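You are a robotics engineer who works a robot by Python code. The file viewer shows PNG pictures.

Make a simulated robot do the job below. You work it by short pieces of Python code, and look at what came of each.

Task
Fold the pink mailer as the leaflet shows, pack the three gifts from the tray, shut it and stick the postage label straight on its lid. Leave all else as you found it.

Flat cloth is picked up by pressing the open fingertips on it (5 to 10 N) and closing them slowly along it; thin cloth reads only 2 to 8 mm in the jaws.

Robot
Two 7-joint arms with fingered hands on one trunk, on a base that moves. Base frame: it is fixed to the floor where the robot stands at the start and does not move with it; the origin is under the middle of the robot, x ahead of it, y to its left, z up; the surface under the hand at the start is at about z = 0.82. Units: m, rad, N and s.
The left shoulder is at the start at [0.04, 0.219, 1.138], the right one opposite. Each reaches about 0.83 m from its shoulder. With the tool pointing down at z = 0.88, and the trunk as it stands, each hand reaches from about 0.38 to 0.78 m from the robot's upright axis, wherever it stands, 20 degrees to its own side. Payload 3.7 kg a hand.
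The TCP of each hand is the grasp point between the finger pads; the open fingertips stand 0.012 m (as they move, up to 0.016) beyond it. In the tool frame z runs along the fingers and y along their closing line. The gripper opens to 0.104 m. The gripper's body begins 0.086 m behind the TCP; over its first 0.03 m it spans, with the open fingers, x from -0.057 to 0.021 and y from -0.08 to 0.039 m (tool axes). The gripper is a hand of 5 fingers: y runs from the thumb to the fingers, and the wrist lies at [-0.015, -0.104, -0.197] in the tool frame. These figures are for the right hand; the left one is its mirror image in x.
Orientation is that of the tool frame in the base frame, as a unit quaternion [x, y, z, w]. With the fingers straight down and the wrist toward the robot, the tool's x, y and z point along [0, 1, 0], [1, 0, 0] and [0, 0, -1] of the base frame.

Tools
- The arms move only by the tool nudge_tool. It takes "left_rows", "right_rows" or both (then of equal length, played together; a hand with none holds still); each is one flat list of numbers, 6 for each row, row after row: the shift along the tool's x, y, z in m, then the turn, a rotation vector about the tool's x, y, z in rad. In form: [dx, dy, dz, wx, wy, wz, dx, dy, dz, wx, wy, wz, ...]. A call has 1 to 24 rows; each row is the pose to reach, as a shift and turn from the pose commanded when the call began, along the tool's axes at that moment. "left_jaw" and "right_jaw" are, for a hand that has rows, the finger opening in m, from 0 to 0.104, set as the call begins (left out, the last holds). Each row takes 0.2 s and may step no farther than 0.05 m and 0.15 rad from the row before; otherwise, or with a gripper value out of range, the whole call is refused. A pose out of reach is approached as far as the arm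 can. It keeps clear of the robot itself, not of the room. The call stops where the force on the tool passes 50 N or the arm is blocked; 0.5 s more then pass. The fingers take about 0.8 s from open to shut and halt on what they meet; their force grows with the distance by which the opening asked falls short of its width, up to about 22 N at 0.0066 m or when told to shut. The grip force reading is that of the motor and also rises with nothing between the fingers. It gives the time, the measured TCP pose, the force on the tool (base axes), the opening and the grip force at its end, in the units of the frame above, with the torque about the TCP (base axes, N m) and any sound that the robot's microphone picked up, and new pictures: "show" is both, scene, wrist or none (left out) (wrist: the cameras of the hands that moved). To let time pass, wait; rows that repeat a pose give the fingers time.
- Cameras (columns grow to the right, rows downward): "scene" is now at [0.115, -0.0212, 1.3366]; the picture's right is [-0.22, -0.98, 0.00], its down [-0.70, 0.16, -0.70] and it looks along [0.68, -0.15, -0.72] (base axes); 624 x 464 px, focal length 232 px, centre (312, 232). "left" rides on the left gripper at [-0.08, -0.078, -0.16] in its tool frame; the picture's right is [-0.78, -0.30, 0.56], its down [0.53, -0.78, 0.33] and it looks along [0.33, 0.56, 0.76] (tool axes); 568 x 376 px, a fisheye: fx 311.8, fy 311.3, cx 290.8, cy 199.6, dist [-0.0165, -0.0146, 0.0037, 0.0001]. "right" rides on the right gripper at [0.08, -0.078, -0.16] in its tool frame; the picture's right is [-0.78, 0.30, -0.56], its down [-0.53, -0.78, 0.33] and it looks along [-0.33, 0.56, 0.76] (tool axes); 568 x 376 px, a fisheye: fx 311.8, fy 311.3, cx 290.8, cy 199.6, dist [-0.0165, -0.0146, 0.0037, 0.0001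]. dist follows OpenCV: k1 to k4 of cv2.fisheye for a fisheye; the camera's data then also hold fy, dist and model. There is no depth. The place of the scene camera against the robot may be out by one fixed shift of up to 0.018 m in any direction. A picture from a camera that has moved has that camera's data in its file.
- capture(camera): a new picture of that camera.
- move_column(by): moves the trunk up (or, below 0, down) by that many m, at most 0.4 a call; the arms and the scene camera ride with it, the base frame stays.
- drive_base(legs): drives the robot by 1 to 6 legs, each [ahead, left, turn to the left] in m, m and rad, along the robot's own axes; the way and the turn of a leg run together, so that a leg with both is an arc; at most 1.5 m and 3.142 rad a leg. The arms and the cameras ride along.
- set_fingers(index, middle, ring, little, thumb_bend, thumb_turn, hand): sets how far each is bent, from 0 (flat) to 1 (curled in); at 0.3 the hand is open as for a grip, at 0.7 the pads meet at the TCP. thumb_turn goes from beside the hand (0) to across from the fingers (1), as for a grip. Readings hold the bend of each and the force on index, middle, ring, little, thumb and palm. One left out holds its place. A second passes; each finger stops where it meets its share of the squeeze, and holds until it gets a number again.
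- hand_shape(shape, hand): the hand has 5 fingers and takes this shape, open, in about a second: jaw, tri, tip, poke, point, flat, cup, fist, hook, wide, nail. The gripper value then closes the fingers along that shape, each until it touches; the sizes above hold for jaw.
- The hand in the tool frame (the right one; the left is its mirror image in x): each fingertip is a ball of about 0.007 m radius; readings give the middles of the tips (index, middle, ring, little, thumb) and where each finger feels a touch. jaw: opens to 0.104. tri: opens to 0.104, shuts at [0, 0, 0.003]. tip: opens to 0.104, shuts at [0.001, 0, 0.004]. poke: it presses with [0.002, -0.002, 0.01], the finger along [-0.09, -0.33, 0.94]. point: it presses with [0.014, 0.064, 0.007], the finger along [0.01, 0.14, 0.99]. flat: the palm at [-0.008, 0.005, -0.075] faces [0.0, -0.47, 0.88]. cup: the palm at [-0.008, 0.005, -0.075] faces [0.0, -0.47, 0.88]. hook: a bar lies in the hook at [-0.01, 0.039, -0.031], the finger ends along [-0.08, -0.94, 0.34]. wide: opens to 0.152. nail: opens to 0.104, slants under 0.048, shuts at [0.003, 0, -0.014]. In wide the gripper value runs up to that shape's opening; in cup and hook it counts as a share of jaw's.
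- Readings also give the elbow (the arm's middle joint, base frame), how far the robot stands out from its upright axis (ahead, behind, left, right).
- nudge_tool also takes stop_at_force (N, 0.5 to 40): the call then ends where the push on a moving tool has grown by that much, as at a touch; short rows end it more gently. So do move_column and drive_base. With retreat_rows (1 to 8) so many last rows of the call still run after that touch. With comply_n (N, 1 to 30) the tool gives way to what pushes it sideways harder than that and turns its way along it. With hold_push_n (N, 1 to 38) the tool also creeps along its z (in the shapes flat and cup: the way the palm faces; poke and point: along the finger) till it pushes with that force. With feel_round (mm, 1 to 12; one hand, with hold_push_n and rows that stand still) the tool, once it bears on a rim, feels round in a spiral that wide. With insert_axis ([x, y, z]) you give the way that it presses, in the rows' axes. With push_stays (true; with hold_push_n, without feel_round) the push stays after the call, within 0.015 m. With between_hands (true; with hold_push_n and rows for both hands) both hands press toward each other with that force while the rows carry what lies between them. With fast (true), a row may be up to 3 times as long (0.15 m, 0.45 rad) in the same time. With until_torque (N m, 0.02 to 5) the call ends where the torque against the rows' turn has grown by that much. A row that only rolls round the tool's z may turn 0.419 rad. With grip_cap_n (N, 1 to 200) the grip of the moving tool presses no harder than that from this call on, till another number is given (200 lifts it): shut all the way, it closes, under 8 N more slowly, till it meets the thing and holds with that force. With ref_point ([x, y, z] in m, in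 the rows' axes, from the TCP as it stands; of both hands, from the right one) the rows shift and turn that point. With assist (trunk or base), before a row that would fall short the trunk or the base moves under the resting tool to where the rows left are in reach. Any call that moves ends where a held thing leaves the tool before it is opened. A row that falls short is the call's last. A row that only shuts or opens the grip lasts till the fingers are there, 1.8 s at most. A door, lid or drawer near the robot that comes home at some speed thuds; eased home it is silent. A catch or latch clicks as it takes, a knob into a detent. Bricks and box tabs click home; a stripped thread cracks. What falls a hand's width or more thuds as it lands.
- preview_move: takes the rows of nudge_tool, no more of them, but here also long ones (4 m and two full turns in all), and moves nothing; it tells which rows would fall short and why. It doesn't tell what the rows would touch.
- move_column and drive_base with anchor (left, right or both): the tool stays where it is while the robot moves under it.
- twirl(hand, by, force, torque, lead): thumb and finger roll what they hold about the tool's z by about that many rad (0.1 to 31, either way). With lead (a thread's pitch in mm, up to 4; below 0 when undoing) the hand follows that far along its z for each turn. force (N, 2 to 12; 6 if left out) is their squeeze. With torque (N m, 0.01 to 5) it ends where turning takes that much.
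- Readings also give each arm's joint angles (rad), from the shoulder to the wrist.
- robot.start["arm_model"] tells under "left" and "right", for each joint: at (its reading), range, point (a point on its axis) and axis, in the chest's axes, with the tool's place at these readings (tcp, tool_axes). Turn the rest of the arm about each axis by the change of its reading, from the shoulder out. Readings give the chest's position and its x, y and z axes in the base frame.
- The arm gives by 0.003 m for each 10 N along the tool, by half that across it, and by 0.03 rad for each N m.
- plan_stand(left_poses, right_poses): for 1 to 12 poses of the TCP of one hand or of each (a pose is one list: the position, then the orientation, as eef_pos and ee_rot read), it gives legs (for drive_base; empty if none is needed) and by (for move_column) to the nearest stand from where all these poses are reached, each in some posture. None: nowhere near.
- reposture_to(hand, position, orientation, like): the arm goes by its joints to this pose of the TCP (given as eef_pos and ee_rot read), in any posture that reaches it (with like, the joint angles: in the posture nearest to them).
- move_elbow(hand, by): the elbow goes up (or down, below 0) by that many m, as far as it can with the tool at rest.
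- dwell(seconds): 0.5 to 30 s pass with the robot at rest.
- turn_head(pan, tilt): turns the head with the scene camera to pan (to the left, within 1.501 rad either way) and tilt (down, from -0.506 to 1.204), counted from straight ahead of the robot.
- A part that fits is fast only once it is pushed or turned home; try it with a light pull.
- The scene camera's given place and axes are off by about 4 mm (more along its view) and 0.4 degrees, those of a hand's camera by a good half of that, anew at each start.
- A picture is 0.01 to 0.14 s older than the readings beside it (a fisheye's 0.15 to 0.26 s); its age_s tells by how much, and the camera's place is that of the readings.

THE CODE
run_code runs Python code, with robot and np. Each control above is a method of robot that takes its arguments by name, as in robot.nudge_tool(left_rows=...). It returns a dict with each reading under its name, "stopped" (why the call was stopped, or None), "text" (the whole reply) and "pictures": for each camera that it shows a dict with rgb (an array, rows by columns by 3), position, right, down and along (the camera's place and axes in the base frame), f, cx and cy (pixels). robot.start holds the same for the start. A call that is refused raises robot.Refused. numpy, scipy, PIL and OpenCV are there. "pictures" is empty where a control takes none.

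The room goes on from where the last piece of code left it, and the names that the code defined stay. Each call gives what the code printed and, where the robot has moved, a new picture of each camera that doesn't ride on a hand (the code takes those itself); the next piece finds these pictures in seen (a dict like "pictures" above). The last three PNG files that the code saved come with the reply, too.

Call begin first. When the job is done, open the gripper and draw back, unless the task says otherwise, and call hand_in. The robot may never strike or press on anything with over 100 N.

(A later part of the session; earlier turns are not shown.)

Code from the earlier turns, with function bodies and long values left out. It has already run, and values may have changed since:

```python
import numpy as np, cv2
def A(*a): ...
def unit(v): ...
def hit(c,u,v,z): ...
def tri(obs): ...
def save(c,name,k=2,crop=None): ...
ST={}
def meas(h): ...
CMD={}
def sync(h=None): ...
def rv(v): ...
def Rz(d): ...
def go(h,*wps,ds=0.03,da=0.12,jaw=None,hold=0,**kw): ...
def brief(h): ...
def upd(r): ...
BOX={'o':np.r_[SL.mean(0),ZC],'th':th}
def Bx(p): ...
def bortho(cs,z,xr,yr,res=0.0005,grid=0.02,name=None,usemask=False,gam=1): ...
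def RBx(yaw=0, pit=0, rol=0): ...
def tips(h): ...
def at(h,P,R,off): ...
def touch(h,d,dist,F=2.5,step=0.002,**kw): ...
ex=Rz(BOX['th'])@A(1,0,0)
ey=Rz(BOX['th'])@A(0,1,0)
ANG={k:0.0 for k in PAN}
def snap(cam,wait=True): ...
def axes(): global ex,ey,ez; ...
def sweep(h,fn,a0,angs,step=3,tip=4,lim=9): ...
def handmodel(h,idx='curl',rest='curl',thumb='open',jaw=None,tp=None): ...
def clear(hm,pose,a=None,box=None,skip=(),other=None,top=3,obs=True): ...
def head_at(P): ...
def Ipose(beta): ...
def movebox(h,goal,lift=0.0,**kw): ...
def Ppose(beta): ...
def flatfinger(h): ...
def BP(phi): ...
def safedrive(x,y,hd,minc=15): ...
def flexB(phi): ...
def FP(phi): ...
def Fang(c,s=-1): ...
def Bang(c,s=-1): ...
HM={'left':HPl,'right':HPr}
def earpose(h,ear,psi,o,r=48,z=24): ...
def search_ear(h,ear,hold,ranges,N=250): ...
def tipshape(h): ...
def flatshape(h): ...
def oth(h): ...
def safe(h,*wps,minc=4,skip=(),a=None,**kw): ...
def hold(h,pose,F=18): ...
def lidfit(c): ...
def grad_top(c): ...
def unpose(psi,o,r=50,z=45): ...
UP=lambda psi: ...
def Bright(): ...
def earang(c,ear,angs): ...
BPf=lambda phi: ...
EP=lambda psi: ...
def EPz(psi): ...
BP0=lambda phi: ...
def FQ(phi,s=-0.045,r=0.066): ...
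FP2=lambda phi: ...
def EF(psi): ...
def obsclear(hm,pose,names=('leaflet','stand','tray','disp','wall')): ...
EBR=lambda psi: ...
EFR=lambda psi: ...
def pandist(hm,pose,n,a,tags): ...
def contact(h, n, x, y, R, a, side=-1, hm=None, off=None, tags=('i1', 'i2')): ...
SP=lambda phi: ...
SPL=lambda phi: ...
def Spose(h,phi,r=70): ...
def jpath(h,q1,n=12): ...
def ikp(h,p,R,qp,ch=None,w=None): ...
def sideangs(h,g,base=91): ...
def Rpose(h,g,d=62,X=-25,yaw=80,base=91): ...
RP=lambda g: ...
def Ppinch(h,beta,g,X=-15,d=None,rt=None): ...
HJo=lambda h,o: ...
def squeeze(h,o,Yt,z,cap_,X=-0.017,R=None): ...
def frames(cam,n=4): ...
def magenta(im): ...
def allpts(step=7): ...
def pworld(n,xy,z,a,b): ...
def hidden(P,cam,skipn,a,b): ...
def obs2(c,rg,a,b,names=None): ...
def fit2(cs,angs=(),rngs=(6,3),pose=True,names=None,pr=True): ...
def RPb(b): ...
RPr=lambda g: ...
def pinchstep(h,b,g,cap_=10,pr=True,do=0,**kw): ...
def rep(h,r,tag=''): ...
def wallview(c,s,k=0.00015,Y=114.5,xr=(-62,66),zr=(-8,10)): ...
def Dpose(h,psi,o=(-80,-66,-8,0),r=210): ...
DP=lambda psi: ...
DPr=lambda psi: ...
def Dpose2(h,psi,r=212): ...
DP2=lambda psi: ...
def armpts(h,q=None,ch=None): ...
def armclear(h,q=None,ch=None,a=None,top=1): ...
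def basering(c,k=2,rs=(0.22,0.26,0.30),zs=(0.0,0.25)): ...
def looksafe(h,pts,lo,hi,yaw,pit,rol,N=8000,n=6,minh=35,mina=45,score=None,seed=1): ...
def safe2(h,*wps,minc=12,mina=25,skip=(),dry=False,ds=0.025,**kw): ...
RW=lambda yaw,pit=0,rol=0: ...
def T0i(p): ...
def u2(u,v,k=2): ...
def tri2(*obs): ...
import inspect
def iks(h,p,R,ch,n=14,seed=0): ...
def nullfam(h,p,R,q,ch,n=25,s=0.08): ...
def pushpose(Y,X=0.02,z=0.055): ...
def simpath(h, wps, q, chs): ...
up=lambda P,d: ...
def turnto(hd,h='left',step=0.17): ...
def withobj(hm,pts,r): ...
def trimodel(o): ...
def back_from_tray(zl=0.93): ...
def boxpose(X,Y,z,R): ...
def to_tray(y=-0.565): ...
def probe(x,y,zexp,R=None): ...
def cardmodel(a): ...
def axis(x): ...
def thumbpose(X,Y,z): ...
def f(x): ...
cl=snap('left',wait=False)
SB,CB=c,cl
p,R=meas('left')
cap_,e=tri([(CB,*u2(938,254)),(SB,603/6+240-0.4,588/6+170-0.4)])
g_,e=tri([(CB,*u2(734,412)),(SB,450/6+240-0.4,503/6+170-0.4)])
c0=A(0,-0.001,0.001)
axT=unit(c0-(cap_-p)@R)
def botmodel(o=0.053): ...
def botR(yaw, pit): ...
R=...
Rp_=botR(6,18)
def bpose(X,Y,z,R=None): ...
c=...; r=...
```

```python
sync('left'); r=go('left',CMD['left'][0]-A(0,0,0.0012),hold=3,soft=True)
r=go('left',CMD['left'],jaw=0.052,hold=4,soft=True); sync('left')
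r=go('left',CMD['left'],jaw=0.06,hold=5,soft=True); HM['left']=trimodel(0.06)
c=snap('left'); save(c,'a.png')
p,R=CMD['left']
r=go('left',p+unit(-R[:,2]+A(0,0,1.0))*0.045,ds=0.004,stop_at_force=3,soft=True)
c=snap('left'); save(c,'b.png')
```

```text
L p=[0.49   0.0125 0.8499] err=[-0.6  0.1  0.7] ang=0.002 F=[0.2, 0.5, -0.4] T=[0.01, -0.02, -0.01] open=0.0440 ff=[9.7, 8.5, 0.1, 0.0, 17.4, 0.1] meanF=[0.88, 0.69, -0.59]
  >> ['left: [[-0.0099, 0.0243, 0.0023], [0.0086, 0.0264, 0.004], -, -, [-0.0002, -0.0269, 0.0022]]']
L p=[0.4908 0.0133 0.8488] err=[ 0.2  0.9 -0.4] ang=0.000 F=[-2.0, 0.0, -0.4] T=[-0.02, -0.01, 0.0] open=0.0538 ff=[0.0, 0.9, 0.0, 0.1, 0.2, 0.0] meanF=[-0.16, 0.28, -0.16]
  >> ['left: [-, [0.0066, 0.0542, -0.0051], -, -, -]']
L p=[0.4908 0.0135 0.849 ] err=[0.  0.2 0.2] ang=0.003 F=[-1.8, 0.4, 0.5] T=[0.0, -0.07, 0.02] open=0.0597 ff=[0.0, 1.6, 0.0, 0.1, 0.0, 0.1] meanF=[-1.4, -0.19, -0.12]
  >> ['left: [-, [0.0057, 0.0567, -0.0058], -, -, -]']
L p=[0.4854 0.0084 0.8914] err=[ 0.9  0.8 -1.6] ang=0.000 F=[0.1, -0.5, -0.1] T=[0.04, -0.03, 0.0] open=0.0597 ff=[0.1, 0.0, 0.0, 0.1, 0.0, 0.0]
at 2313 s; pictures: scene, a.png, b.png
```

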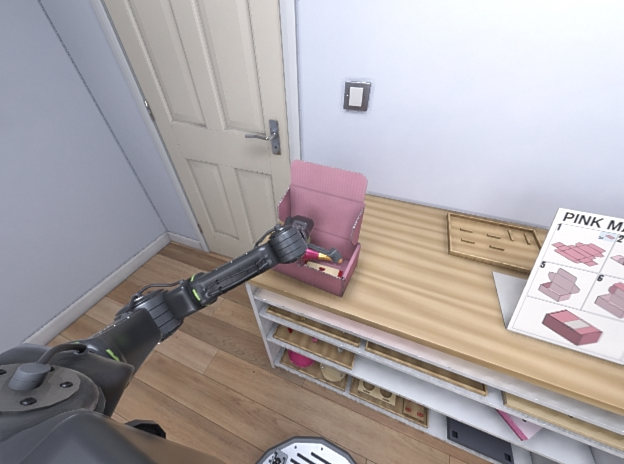

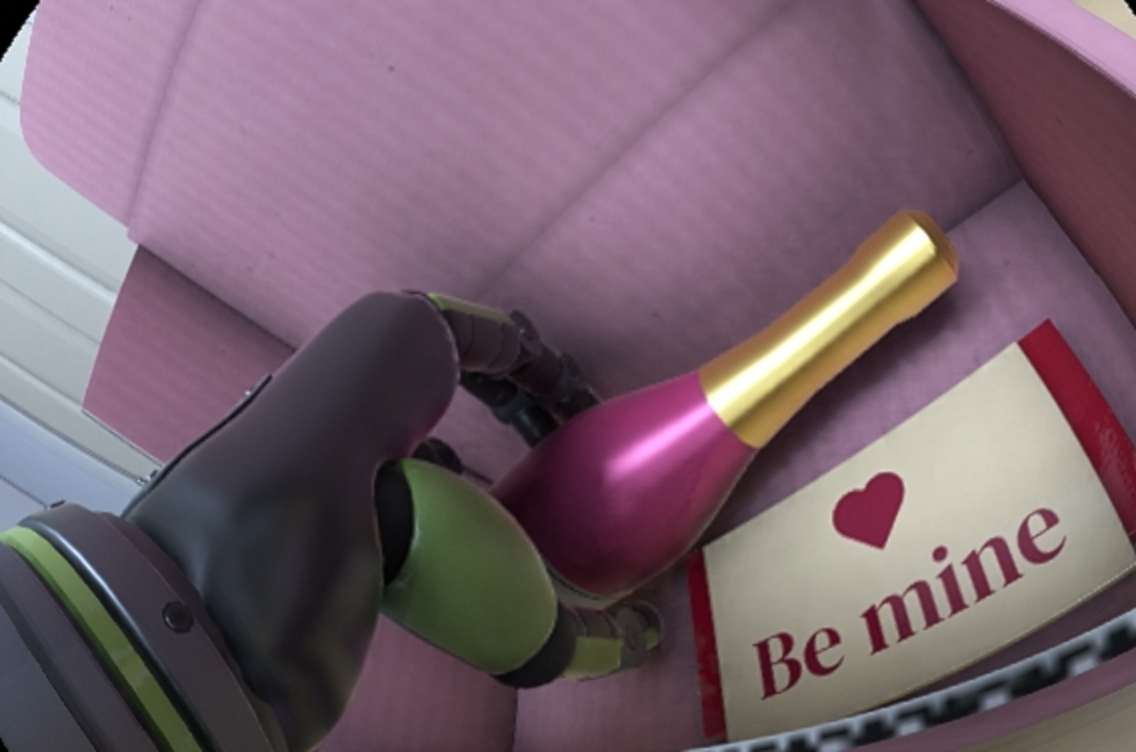

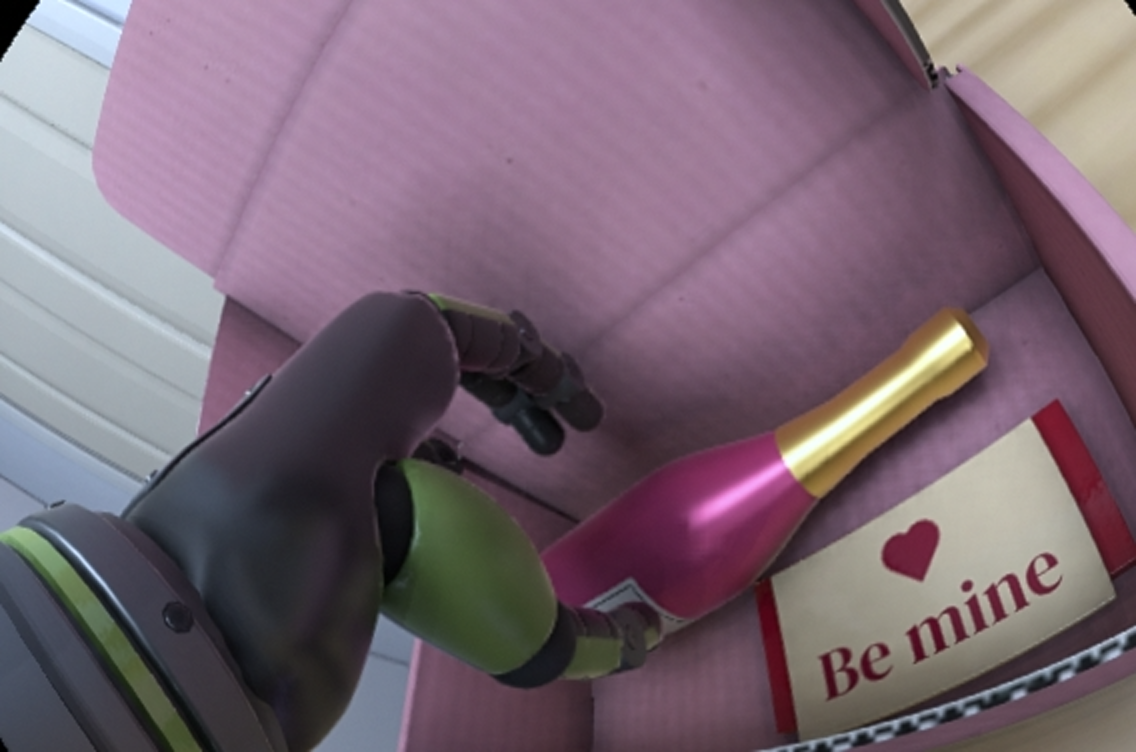

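```python
sync('left')
safe2('left',bpose(0.0,0.03,0.125),boxpose(-0.035,0.05,0.17,RBx(-8,0,3)),minc=5)
P3=snap('left'); save(P3,'a.png'); c=snap('scene'); fit2([c,P3],angs=('B','lid','T'))
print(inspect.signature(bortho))
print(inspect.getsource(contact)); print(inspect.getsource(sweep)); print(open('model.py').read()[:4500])
```

```text
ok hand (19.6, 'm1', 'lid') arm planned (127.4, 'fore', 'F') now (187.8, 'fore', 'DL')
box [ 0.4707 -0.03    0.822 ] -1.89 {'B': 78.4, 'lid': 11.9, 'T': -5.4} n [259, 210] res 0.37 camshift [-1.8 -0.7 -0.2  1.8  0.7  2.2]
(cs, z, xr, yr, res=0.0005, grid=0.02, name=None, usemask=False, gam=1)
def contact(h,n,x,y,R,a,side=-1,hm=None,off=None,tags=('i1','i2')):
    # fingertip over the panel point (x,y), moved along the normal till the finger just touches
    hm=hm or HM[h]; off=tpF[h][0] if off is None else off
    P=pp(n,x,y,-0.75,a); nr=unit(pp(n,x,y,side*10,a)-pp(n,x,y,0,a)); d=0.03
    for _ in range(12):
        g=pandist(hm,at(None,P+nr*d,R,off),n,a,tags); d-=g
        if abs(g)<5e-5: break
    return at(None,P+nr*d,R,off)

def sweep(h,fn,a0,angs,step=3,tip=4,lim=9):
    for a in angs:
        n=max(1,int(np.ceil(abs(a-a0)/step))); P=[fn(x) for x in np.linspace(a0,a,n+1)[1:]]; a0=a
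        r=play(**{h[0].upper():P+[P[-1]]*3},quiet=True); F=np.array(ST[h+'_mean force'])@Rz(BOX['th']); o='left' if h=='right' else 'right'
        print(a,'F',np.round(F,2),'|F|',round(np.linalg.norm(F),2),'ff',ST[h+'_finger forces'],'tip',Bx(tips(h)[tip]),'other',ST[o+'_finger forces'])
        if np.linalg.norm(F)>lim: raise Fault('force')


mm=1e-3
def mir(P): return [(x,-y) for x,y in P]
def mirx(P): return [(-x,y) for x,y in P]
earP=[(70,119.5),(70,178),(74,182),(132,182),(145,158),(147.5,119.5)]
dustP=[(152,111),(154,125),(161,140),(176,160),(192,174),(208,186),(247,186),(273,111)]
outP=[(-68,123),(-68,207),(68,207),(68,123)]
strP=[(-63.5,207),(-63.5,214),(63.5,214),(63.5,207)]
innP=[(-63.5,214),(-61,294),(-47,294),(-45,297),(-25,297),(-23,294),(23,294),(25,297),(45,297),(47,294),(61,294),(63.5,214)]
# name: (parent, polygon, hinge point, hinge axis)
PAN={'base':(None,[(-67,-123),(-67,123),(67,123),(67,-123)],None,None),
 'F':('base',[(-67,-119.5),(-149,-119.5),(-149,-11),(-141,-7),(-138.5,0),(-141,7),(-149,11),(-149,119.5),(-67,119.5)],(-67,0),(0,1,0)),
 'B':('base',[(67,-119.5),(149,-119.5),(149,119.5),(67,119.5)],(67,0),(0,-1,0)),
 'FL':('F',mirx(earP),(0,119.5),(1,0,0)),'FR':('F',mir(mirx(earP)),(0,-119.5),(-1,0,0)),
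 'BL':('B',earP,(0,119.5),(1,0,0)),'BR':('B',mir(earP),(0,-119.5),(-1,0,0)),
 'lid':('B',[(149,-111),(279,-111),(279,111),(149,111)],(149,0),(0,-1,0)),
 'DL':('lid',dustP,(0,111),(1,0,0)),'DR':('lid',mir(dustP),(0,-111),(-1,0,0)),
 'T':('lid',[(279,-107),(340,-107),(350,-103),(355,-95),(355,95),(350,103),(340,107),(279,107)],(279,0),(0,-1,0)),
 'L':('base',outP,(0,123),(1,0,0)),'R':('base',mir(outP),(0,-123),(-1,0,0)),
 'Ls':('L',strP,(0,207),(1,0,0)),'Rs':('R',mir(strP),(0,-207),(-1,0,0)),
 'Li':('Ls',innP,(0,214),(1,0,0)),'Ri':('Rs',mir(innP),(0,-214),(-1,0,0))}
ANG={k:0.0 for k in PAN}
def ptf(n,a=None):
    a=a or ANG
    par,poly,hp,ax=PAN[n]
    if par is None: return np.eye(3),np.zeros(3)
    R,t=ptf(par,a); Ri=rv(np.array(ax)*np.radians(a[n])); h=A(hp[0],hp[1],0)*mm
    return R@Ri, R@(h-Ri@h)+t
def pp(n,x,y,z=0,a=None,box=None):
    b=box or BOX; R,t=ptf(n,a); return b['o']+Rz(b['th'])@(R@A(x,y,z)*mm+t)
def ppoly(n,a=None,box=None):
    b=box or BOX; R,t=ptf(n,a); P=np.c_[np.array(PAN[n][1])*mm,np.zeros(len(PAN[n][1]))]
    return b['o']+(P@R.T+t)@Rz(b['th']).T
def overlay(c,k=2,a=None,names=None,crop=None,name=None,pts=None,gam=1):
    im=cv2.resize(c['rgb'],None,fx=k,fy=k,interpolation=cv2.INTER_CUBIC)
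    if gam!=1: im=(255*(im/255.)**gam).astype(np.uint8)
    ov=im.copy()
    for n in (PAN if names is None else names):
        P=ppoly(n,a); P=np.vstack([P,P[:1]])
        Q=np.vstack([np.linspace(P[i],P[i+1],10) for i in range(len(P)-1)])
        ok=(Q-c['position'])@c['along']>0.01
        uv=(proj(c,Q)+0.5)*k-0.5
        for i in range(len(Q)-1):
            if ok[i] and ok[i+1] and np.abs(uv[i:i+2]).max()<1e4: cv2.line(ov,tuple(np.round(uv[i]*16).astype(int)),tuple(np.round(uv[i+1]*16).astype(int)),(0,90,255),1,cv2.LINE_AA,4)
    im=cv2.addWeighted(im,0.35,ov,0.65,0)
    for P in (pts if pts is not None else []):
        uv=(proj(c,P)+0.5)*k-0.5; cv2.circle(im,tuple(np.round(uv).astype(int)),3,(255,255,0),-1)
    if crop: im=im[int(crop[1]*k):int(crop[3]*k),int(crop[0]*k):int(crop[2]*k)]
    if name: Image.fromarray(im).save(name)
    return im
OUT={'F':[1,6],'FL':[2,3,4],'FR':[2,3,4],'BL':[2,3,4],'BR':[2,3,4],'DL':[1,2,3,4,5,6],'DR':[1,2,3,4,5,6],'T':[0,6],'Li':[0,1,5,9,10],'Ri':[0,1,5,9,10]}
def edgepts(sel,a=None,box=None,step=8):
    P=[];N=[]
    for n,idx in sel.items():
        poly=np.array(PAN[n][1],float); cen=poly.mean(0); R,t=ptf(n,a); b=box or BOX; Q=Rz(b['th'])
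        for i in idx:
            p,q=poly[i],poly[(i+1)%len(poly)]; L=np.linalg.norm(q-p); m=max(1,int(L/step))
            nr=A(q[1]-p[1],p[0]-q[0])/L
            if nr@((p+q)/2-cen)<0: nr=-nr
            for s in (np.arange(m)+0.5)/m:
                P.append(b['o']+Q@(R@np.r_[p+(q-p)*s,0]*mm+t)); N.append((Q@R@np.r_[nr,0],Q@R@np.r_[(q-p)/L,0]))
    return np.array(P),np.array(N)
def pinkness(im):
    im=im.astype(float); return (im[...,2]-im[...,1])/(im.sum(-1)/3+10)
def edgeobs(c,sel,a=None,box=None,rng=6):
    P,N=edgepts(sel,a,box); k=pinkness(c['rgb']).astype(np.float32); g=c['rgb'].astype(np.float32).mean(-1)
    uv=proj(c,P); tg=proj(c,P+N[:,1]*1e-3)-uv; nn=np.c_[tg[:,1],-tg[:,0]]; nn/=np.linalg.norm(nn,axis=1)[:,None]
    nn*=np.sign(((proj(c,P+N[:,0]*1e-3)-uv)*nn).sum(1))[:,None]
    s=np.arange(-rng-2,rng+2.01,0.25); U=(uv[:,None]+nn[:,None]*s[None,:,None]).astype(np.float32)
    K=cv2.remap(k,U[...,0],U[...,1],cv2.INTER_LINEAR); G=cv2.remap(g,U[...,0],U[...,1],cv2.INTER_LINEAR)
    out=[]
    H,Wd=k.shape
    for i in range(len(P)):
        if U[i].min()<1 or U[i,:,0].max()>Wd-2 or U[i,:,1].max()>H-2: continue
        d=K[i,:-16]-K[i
at 2317 s; pictures: scene, a.png
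```

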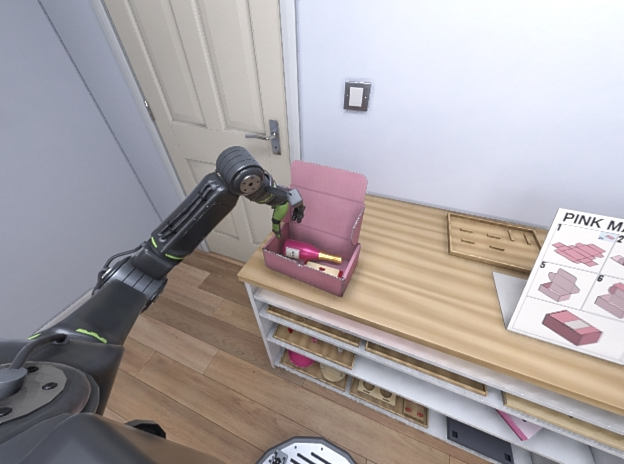

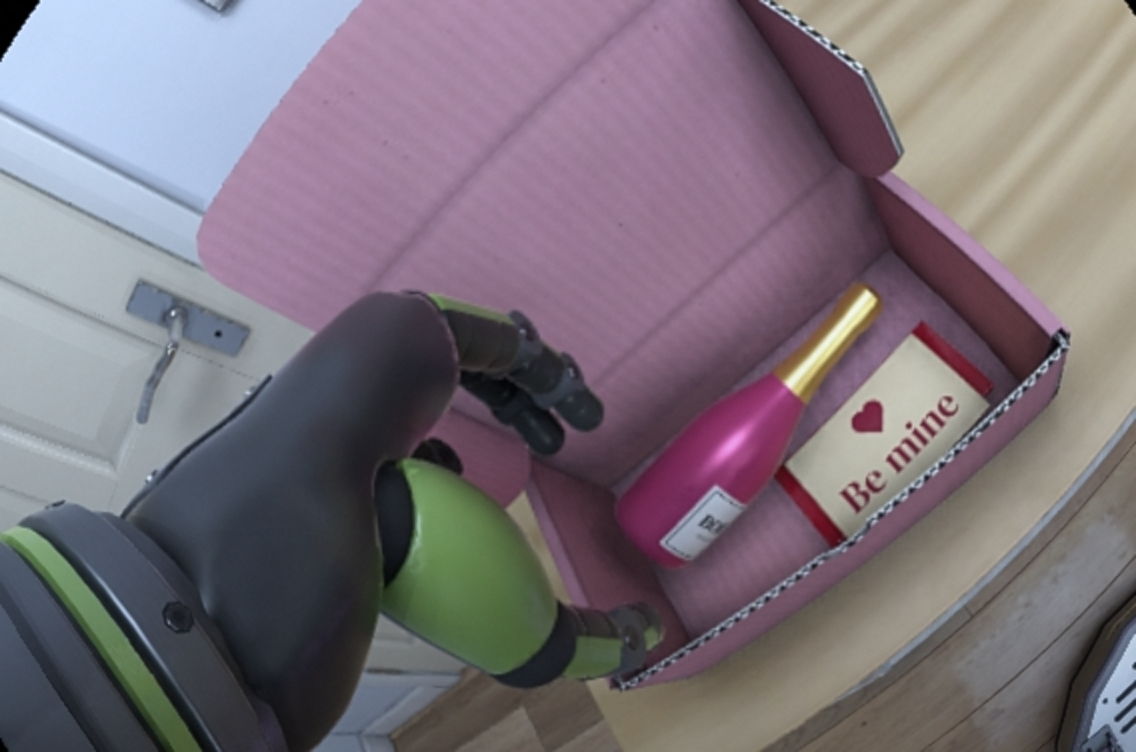

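```python
ANG.update(B=83.5,lid=2,T=0); BOX['o']=A(0.4695,-0.0302,0.822); BOX['th']=-1.0; axes()
for n,u,v,z in(('card BR',913,331,0.833),('card FR',991,406,0.833),('card BL',783,466,0.833),('choc BR',920,321,0.830),('choc FR',993,388,0.830),('choc BL',775,476,0.830),('bottle cap',866,292,0.850),('bottle base',640,535,0.848),('gold',791,386,0.85)): print(n,Bx(hit(P3,*u2(u,v),z)))
safe2('left',(A(0.385,0.06,1.0),RW(-20,5,3)))
safedrive(-0.075,-0.06,0.0)
print(meas('left')[0],meas('right')[0],ST['right_joint angles'])
```

```text
card BR [ 0.0078 -0.0871  0.011 ]
card FR [-0.0519 -0.0905  0.011 ]
card BL [-0.001  0.014  0.011]
choc BR [ 0.0106 -0.0945  0.008 ]
choc FR [-0.045  -0.0984  0.008 ]
choc BL [-0.0014  0.0211  0.008 ]
bottle cap [ 0.0355 -0.0807  0.028 ]
bottle base [0.0137 0.0991 0.026 ]
gold [ 0.0238 -0.0167  0.028 ]
ok hand (38.3, 'm1', 'DL') arm planned (197.4, 'fore', 'DL') now (230.5, 'fore', 'DL')
left (42.2, 'm1', 'DL')
right (238.6, 'i2', 'table')
base [-0.0737, -0.06, -0.003] []
[0.3827 0.2489 0.9997] [ 0.1806 -0.5356  1.0211] [1.131, 2.168, -1.119, 2.218, 1.71, -1.033, 0.215]
at 2320 s; pictures: scene
```

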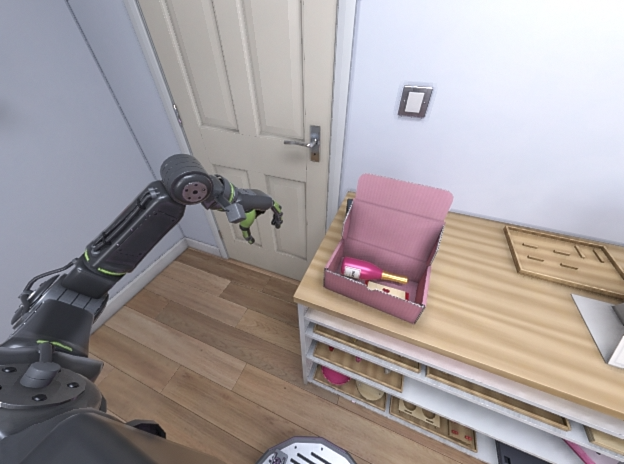

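```python
upd(robot.hand_shape(shape='poke',hand='left')); upd(robot.dwell(seconds=0.5)); tpk=np.array(ST['left_fingertips']); print(tpk)
HPk=handmodel('left',idx='poke',rest='curl',thumb='poke',tp=tpk); HM['left']=HPk
def botdist(hm,P,X0=0.02,skiptip=True):
    C,r,t=hm; Cw=P[0]+C@P[1].T; Cb=(Cw-BOX['o'])@Rz(BOX['th']); rad=np.interp(Cb[:,1],[-0.085,-0.02,0.03,0.1],[0.012,0.015,0.027,0.027])
    d=np.hypot(Cb[:,0]-(X0+(0.04-Cb[:,1])*0.1),Cb[:,2]-0.027)-rad-r
    if skiptip: d=d[~np.char.startswith(t,'i2')]
    return round(d.min()*1000,1)
res={}
for name,pts_ in(('roll',[(-0.022,0.055,0.03,0.02),(0.004,0.057,0.03,0.038)]),('drag',[(-0.028,-0.015,0.018,0.038),(-0.018,-0.015,0.018,0.038)])):
    best=[]
    for yaw in range(-90,21,10):
      for pit in(-10,0,10,20):
        for rol in(-10,0,10,20):
            R=RBx(yaw,pit,rol); w=99
            for X,Y,z,X0 in pts_:
                P=at(None,boxpose(X,Y,z,R)[0],R,tpk[0]); w=min(w,clear(HPk,P,top=1,skip=[('i2','base'),('i2','table')])[0][0],botdist(HPk,P,X0))
            best.append((w,yaw,pit,rol))
    best.sort(reverse=True); print(name,best[:8])
```

```text
[[-0.0023 -0.0001  0.0024]
 [ 0.0087 -0.0044 -0.047 ]
 [ 0.0245 -0.007  -0.0556]
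 [ 0.0383 -0.0089 -0.0608]
 [-0.0068 -0.0033 -0.0407]]
roll [(np.float64(5.0), -90, -10, 20), (np.float64(3.6), -80, -10, 20), (0.8, -70, -10, 20), (0.2, -80, 0, 20), (-0.7, -60, 0, 10), (-1.5, -90, 0, 20), (np.float64(-2.2), -60, -10, 10), (-2.8, -60, -10, 20)]
drag [(np.float64(16.6), -90, -10, 0), (np.float64(13.8), -80, -10, 0), (11.0, -70, -10, 0), (9.2, -90, -10, 10), (7.6, -70, 0, 0), (7.6, -90, 0, 10), (6.3, -60, -10, 0), (np.float64(6.2), -90, -10, -10)]
at 2322 s; pictures: scene
```

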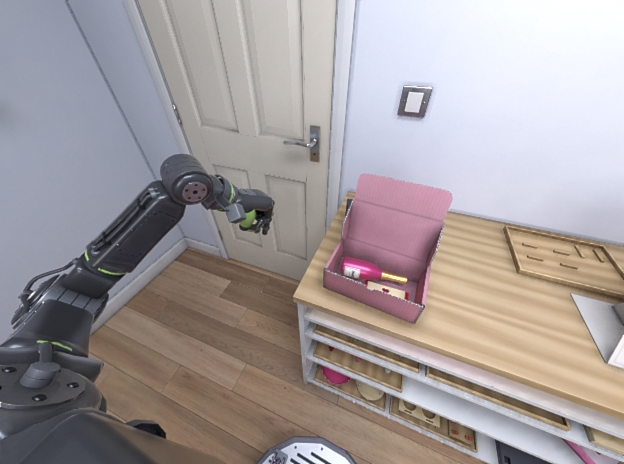

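```python
best=[]
for yaw in range(-60,21,10):
  for pit in(0,10,20,30):
    for rol in(0,10,20):
        R=RBx(yaw,pit,rol); w=99
        for X,Y,z,X0 in [(-0.018,0.055,0.046,0.02),(0.009,0.057,0.046,0.038)]:
            P=at(None,boxpose(X,Y,z,R)[0],R,tpk[0]); w=min(w,clear(HPk,P,top=1)[0][0],botdist(HPk,P,X0))
        best.append((w,yaw,pit,rol))
best.sort(reverse=True); print(best[:8])
R=RBx(*best[0][1:])
def pk(X,Y,z,R): return at(None,boxpose(X,Y,z,R)[0],R,tpk[0])
safe2('left',(A(0.37,0.13,1.0),R),pk(-0.09,0.05,0.16,R),pk(-0.018,0.05,0.125,R),pk(-0.018,0.055,0.07,R),minc=5,dry=True)
```

```text
[(2.9, -40, 0, 10), (2.9, -50, 0, 10), (np.float64(1.9), -10, 0, 10), (1.7, -30, 0, 10), (1.6, 20, 10, 20), (np.float64(1.5), 0, 0, 10), (1.4, -20, 0, 10), (np.float64(1.2), 10, 0, 10)]
hand (17.9, 't2', 'F') arm (96.9, 'fore', 'DL') every row is in reach
at 2322 s; pictures: scene
```

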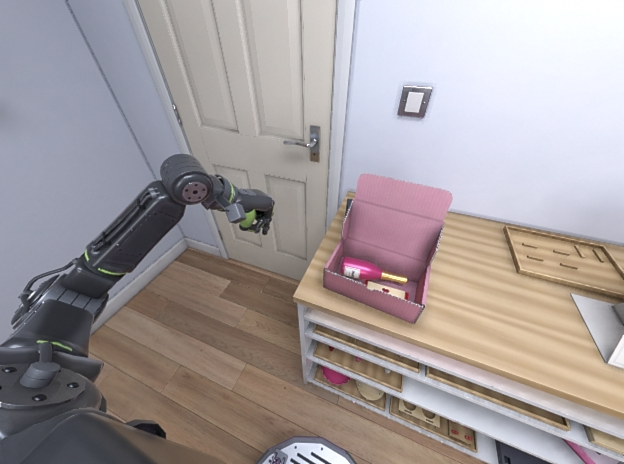

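```python
R=RBx(-25,0,8)
print(clear(HPk,pk(-0.018,0.055,0.046,R)),clear(HPk,pk(0.009,0.057,0.046,R)))
safe2('left',(A(0.37,0.13,1.0),R),pk(-0.09,0.05,0.16,R),pk(-0.016,0.05,0.125,R),pk(-0.016,0.055,0.07,R),minc=4)
r=go('left',pk(-0.016,0.055,0.047,R),ds=0.003,stop_at_force=2)
if r['stopped']: print(Bx(tips('left')[0])); sync('left')
r=go('left',pk(0.011,0.057,0.047,R),ds=0.0012,stop_at_force=1.5); print(Bx(tips('left')[0])); sync('left')
c=snap('left'); save(c,'a.png')
go('left',pk(0.0,0.055,0.07,R),ds=0.005,quiet=True,soft=True)
safe2('left',pk(-0.016,0.04,0.125,R),boxpose(-0.035,0.05,0.17,RBx(-8,0,3)),minc=4)
P3=snap('left'); save(P3,'b.png')
```

```text
[(2.3, 't2', 'F'), (18.2, 'palm0', 'DL'), (23.3, 'l1', 'Li')] [(8.7, 'palm0', 'DL'), (21.5, 'l1', 'Li'), (21.9, 'l1', 'Ls')]
ok hand (16.9, 'l1', 'DL') arm planned (102.9, 'fore', 'DL') now (105.0, 'fore', 'DL')
L p=[0.4572 0.0271 0.8712] err=[ 1.8  0.3 -0.5] ang=0.005 F=[0.2, -0.7, 0.4] T=[0.01, 0.0, 0.02] open=0.0000 ff=[0.0, 0.0, 0.1, 0.1, 0.0, 0.0]
L p=[0.4826 0.03   0.8728] err=[0.2 1.7 1.1] ang=0.005 F=[-0.6, 1.1, 0.3] T=[0.01, -0.01, -0.01] open=0.0000 ff=[0.1, 0.0, 0.0, 0.1, 0.0, 0.0]
[0.0082 0.0589 0.0493]
ok hand (16.6, 'l2', 'DL') arm planned (106.5, 'fore', 'DL') now (173.5, 'fore', 'DL')
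at 2341 s; pictures: scene, a.png, b.png
```

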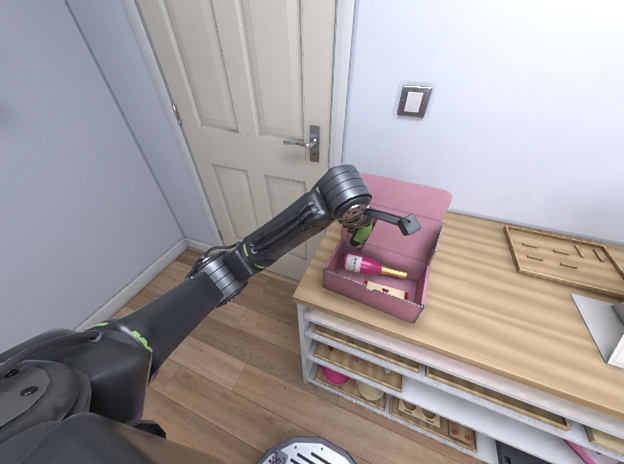

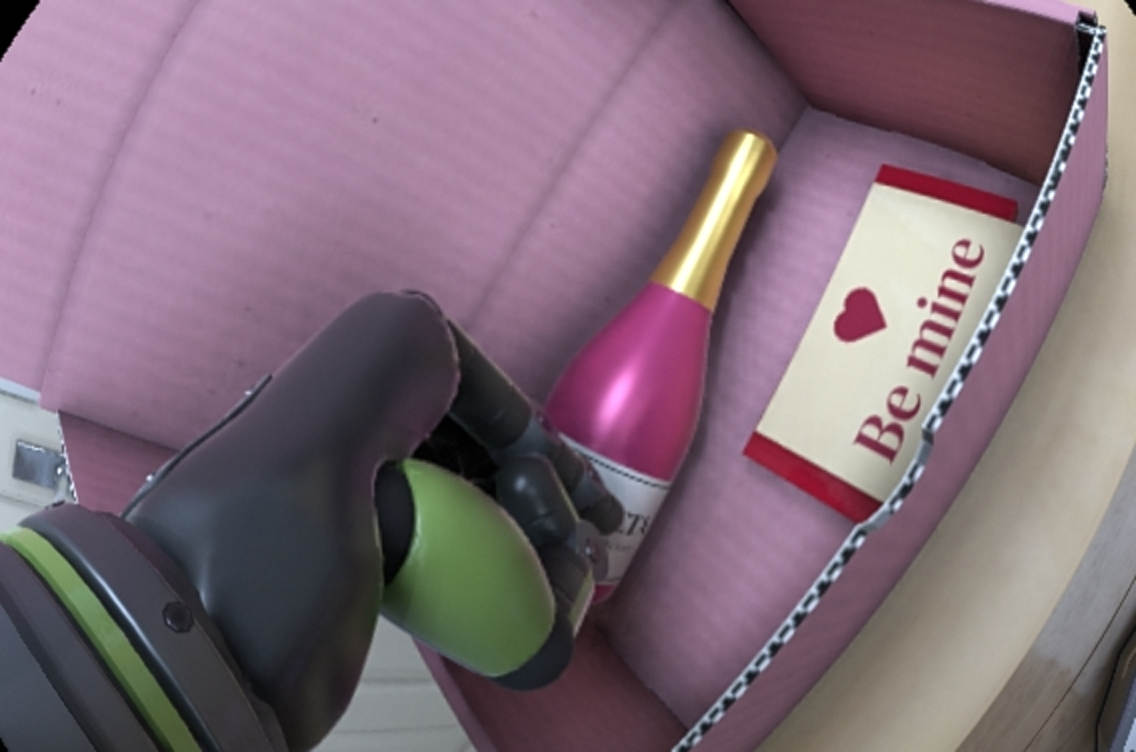

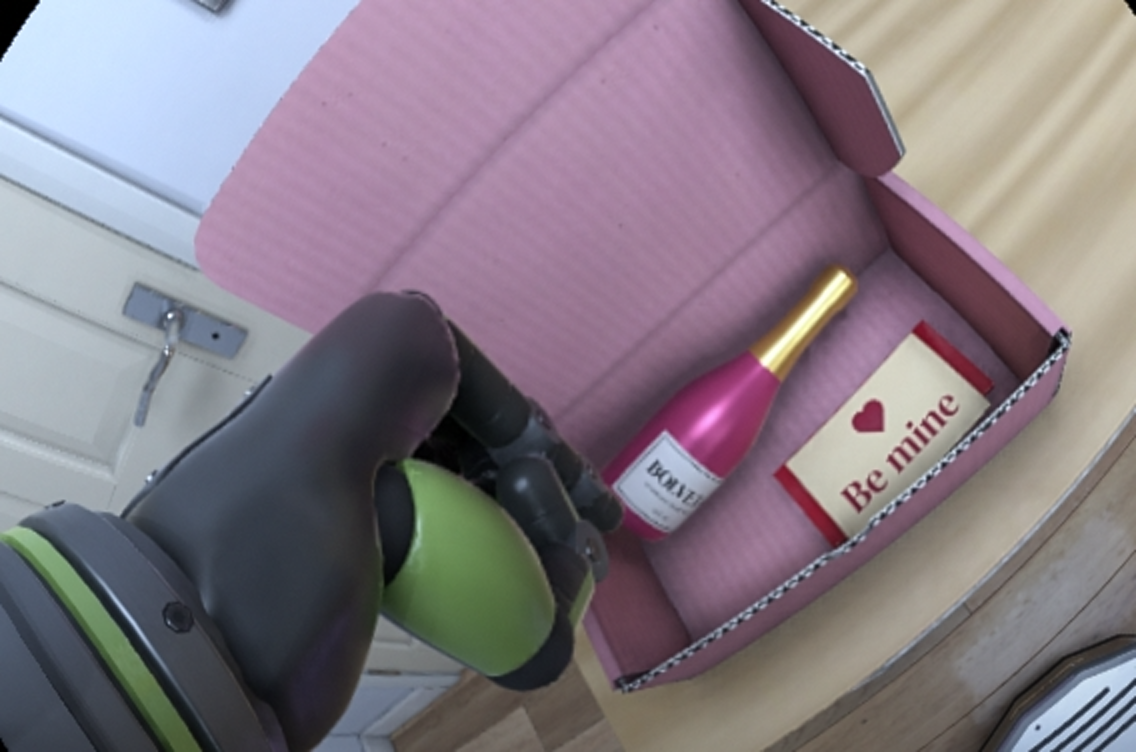

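```python
R=RBx(-72,-10,0)
safe2('left',pk(-0.035,-0.015,0.15,R),pk(-0.026,-0.015,0.10,R),pk(-0.026,-0.015,0.032,R),minc=4)
r=touch('left',[0,0,-1],0.02,F=1.5,step=0.001); sync('left')
r=go('left',CMD['left'][0]-A(0,0,0.0012),hold=3); z_=CMD['left'][0].copy()
for d in(0.004,0.008,0.012):
    r=go('left',z_+ex*d,ds=0.001,soft=True,hold=3,quiet=True); print(d,ST['left_mean force'],ST['left_finger forces'])
sync('left'); go('left',CMD['left'][0]+A(0,0,0.02),ds=0.006,quiet=True,soft=True)
safe2('left',pk(-0.026,-0.015,0.10,R),pk(-0.04,-0.005,0.15,R),boxpose(-0.035,0.05,0.17,RBx(-8,0,3)),minc=4)
P3=snap('left'); save(P3,'b.png')
```

```text
ok hand (15.3, 't2', 'F') arm planned (39.1, 'fore', 'DL') now (42.6, 'fore', 'DL')
L p=[ 0.4476 -0.0433  0.8448] err=[2.8 2.4 9. ] ang=0.002 F=[0.4, -0.1, 0.6] T=[0.01, -0.01, 0.02] open=0.0000 ff=[0.5, 0.1, 0.0, 0.0, 0.1, 0.0]
  >> ['left: [[-0.0045, 0.0028, 0.0114], -, -, -, -]', 'stopped in row 16 (left hand): FORCEhe tool got']
L p=[ 0.4462 -0.0432  0.8436] err=[-1.4  0.1  0. ] ang=0.000 F=[-0.5, 0.5, 1.7] T=[-0.04, 0.02, -0.01] open=0.0000 ff=[2.2, 0.1, 0.0, 0.1, 0.0, 0.0] meanF=[0.19, -0.01, 1.51]
  >> ['left: [[-0.0048, 0.0029, 0.0116], -, -, -, -]']
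0.004 [-1.05, 0.12, 3.49] [3.7, 0.0, 0.0, 0.1, 0.0, 0.1]
0.008 [-0.61, 0.42, 3.79] [3.6, 0.0, 0.0, 0.0, 0.0, 0.0]
0.012 [-0.83, -0.01, 3.67] [4.6, 0.1, 0.0, 0.0, 0.0, 0.1]
ok hand (28.5, 't2', 'F') arm planned (48.2, 'fore', 'DL') now (176.2, 'fore', 'DL')
at 2367 s; pictures: scene, b.png
```

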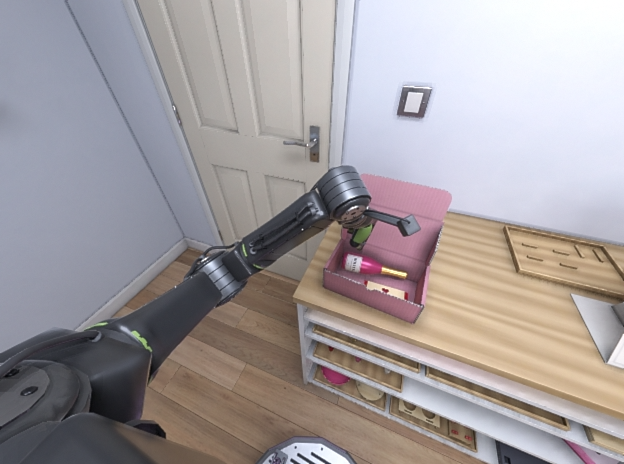

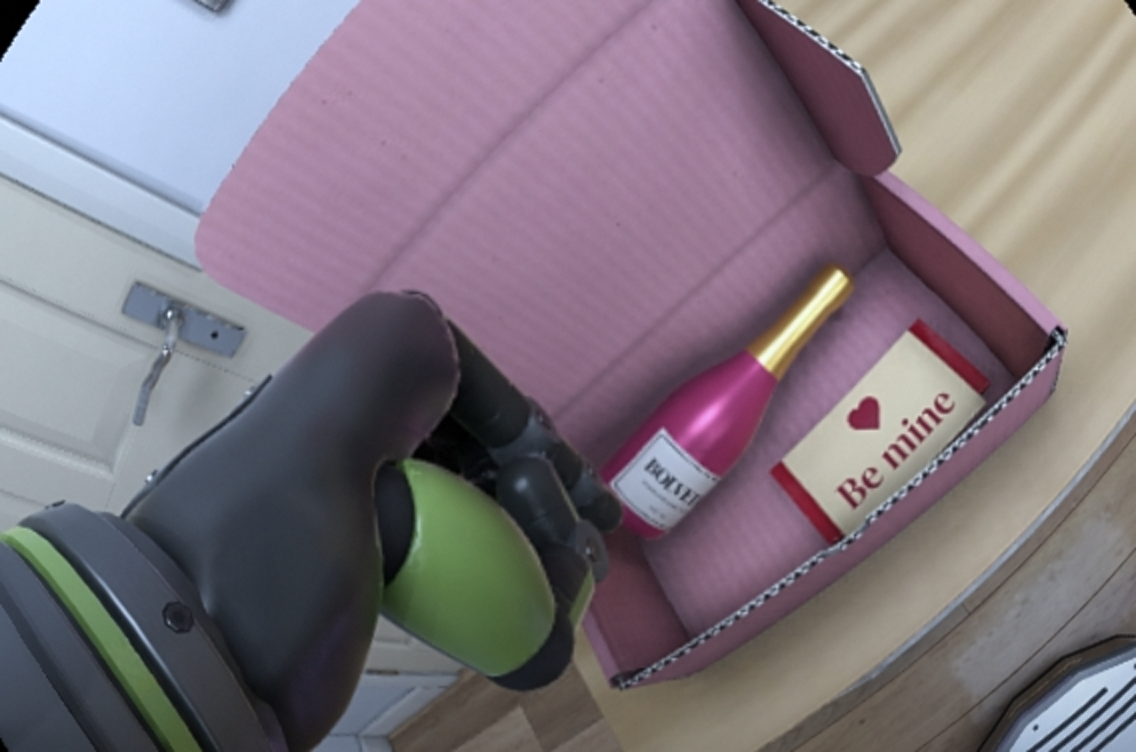

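```python
c=snap('scene'); fit2([c,P3],angs=(),names=None)
for n,u,v,z in(('card BL',781,462,0.833),('card L',843,537,0.833),('choc BL',772,470,0.830),('choc L',829,543,0.830)): print(n,Bx(hit(P3,*u2(u,v),z)))
best=[]
for yaw in range(-90,-39,10):
  for pit in(-10,0,10):
    for rol in(0,5,10):
        R=RBx(yaw,pit,rol); w=99
        for X in(-0.022,-0.010):
            P=pk(X,0.019,0.016,R); w=min(w,clear(HPk,P,top=1,skip=[('i2','base'),('i2','table')])[0][0],botdist(HPk,P,0.04))
        best.append((w,yaw,pit,rol))
best.sort(reverse=True); print(best[:6])
```

```text
box [ 0.471  -0.0298  0.822 ] -2.1 {} n [283, 179] res 0.59 camshift [-1.7 -0.9 -0.2  1.7  0.9  1.6]
card BL [-0.0013  0.0123  0.011 ]
card L [-0.0553  0.0079  0.011 ]
choc BL [-0.0005  0.0193  0.008 ]
choc L [-0.0526  0.016   0.008 ]
[(11.4, -90, -10, 10), (10.5, -80, -10, 10), (7.4, -80, 0, 10), (np.float64(7.1), -80, -10, 5), (np.float64(6.3), -70, -10, 10), (np.float64(5.8), -70, 0, 5)]
at 2368 s; pictures: scene
```

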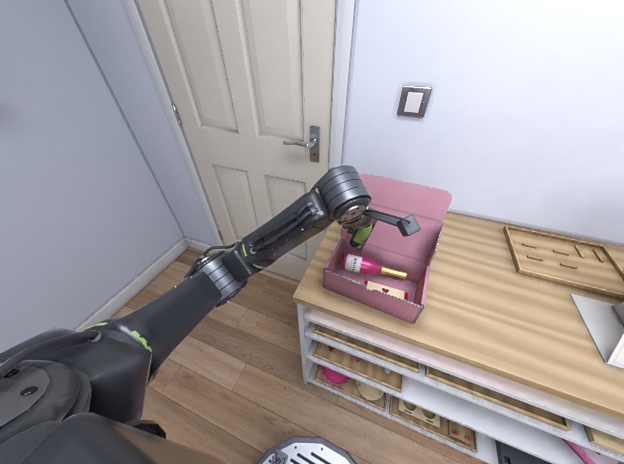

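```python
R=RBx(-78,-6,10)
safe2('left',pk(-0.035,0.0,0.15,R),pk(-0.024,0.0165,0.10,R),pk(-0.024,0.0165,0.028,R),minc=4)
upd(robot.dwell(seconds=0.5)); t=Bx(tips('left')[0]); go('left',CMD['left'][0]+ex*(-0.024-t[0])+ey*(0.0165-t[1]),quiet=True)
r=touch('left',[0,0,-1],0.018,F=1.5,step=0.001); sync('left'); print(Bx(tips('left')[0]))
c=snap('left'); save(c,'a.png')
r=go('left',CMD['left'][0]-A(0,0,0.0006),hold=3); z_=CMD['left'][0].copy()
for d in(0.004,0.008,0.012):
    r=go('left',z_+ex*d,ds=0.001,soft=True,hold=3,quiet=True); print(d,ST['left_mean force'],ST['left_finger forces'],Bx(tips('left')[0]))
c=snap('left'); save(c,'b.png')
```

```text
ok hand (9.4, 't1', 'F') arm planned (37.9, 'fore', 'DL') now (44.1, 'fore', 'DL')
L p=[ 0.4505 -0.0106  0.8417] err=[0.9 0.1 6.7] ang=0.001 F=[0.4, 0.3, 0.1] T=[0.04, -0.01, 0.02] open=0.0000 ff=[0.0, 0.1, 0.1, 0.1, 0.1, 0.0]
  >> ['stopped in row 14 (left hand): FORCEhe tool got']
[-0.0242  0.0191  0.0175]
L p=[ 0.4503 -0.0102  0.8421] err=[-0.2  0.4  1. ] ang=0.003 F=[0.0, 0.2, 2.0] T=[-0.04, -0.03, -0.02] open=0.0000 ff=[1.3, 0.0, 0.1, 0.0, 0.0, 0.0] meanF=[-0.04, -0.43, 1.42]
  >> ['left: [[-0.0052, 0.0037, 0.0112], -, -, -, -]']
0.004 [0.22, 0.15, -0.02] [0.1, 0.0, 0.0, 0.1, 0.0, 0.0] [-0.0196  0.0179  0.017 ]
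0.008 [-0.21, 0.05, -0.5] [0.0, 0.0, 0.0, 0.0, 0.1, 0.0] [-0.0151  0.0181  0.0165]
0.012 [0.06, 0.42, 0.23] [0.2, 0.1, 0.0, 0.0, 0.0, 0.1] [-0.0116  0.0197  0.0171]
at 2385 s; pictures: scene, a.png, b.png
```

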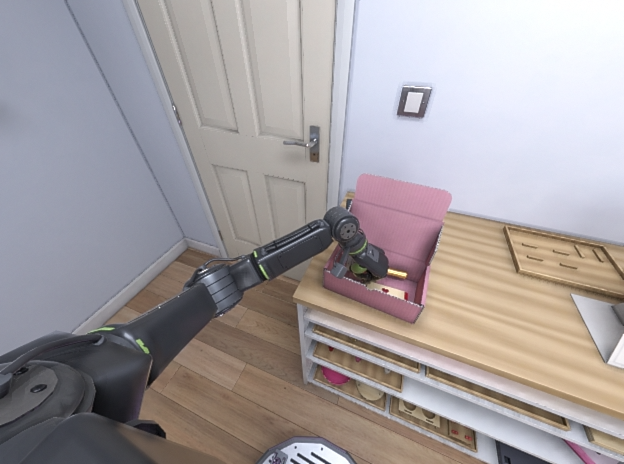

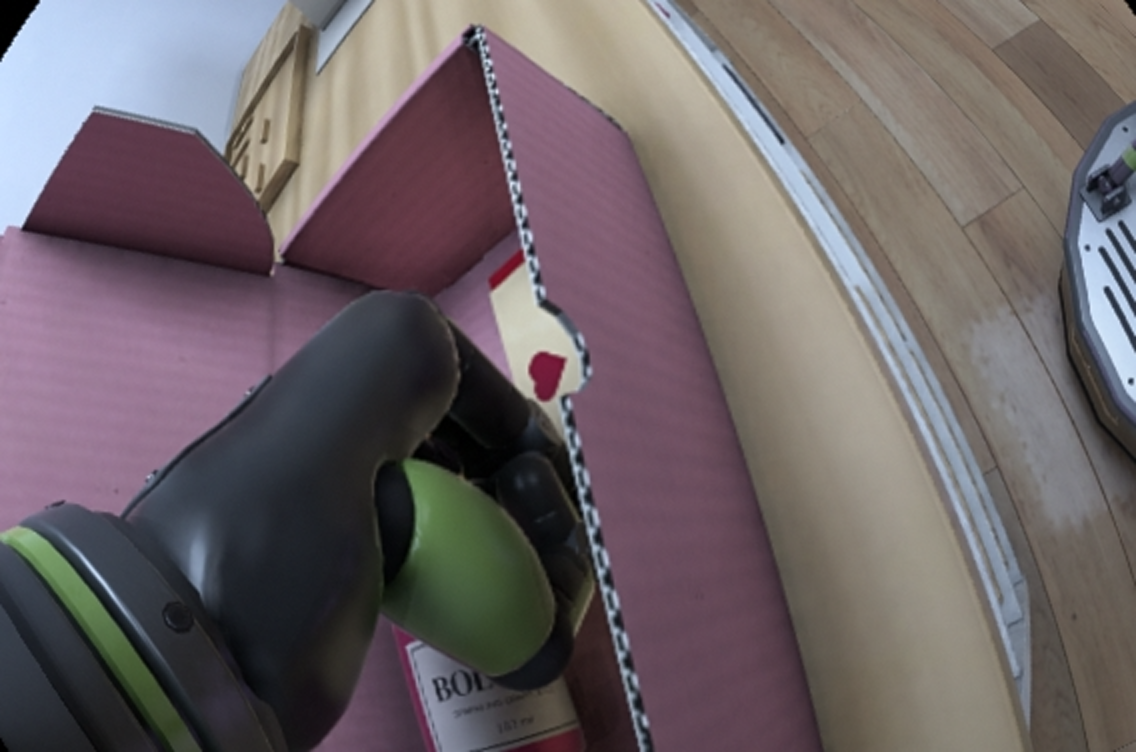

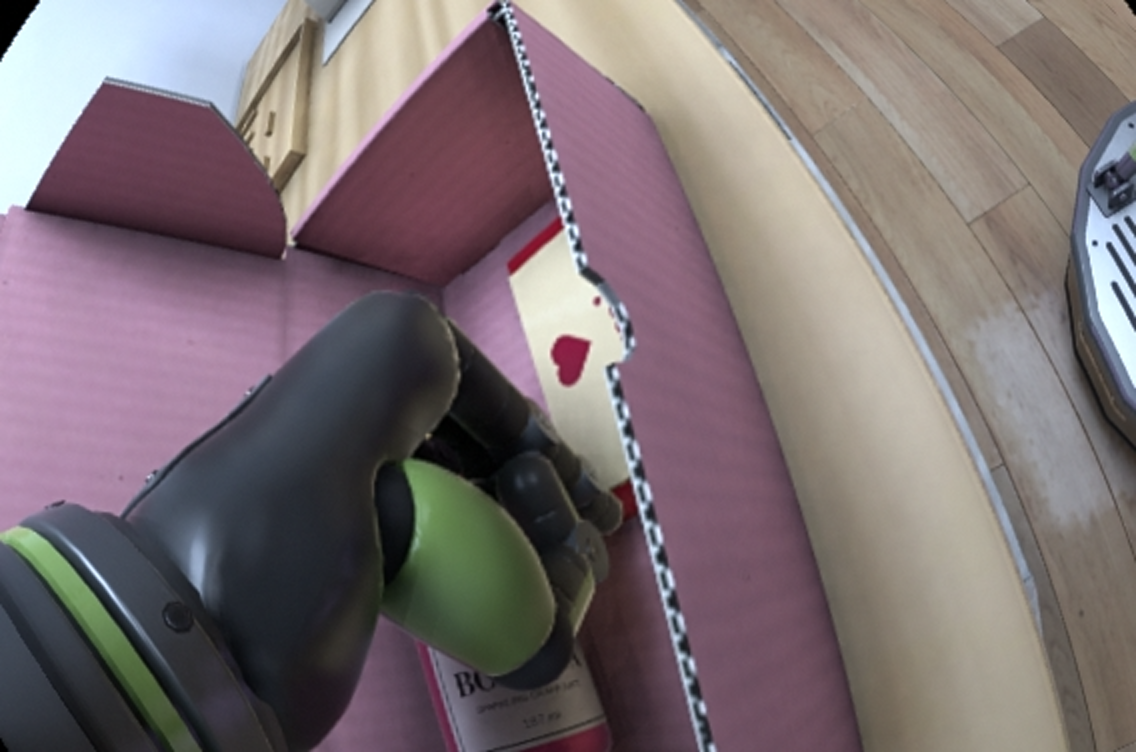

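```python
sync('left'); t=Bx(tips('left')[0])
go('left',CMD['left'][0]+A(0,0,0.005),quiet=True); go('left',CMD['left'][0]+ex*(-0.023-t[0])+ey*(0.018-t[1]),quiet=True)
r=touch('left',[0,0,-1],0.012,F=1.5,step=0.001,quiet=True); sync('left'); print(Bx(tips('left')[0]))
ax_=[float(x) for x in CMD['left'][1].T@A(0,0,-1)]
r=go('left',CMD['left'],hold=5,hold_push_n=3,insert_axis=ax_); print(Bx(tips('left')[0]))
r=go('left',CMD['left'][0]+ex*0.012,ds=0.001,hold=2,hold_push_n=3,insert_axis=ax_,soft=True); print(Bx(tips('left')[0]))
c=snap('left'); save(c,'a.png')
sync('left'); go('left',CMD['left'][0]+A(0,0,0.02),ds=0.006,quiet=True,soft=True)
safe2('left',pk(-0.02,0.0165,0.10,R),pk(-0.04,0.0,0.15,R),boxpose(-0.035,0.05,0.17,RBx(-8,0,3)),minc=4)
P3=snap('left'); save(P3,'b.png')
```

```text
L p=[ 0.4524 -0.0129  0.8415] err=[ 2.4 -1.6  5.6] ang=0.000 F=[-1.3, -0.1, 0.5] T=[0.0, 0.04, 0.0] open=0.0000 ff=[0.0, 0.0, 0.1, 0.0, 0.0, 0.0]
  >> ['stopped in row 8 (left hand): FORCEhe tool got']
[-0.0218  0.0172  0.0178]
L p=[ 0.451  -0.0115  0.8409] err=[-1.4  1.4 -0.6] ang=0.003 F=[0.1, -0.1, 3.8] T=[0.02, -0.01, -0.02] open=0.0000 ff=[3.4, 0.1, 0.0, 0.0, 0.0, 0.1] meanF=[0.12, -0.34, 2.8]
  >> ['left: [[-0.0047, 0.0029, 0.0104], -, -, -, -]']
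[-0.0223  0.019   0.0157]
L p=[ 0.463  -0.0135  0.8428] err=[ 0.  -1.6  1.9] ang=0.002 F=[-1.8, -0.1, 3.7] T=[-0.04, 0.0, -0.02] open=0.0000 ff=[3.1, 0.1, 0.0, 0.0, 0.0, 0.0] meanF=[-0.48, 0.37, 3.37]
  >> ['left: [[-0.0057, 0.005, 0.0109], -, -, -, -]']
[-0.0101  0.0149  0.0175]
ok hand (26.9, 't2', 'F') arm planned (49.0, 'fore', 'DL') now (177.1, 'fore', 'DL')
at 2403 s; pictures: scene, a.png, b.png
```

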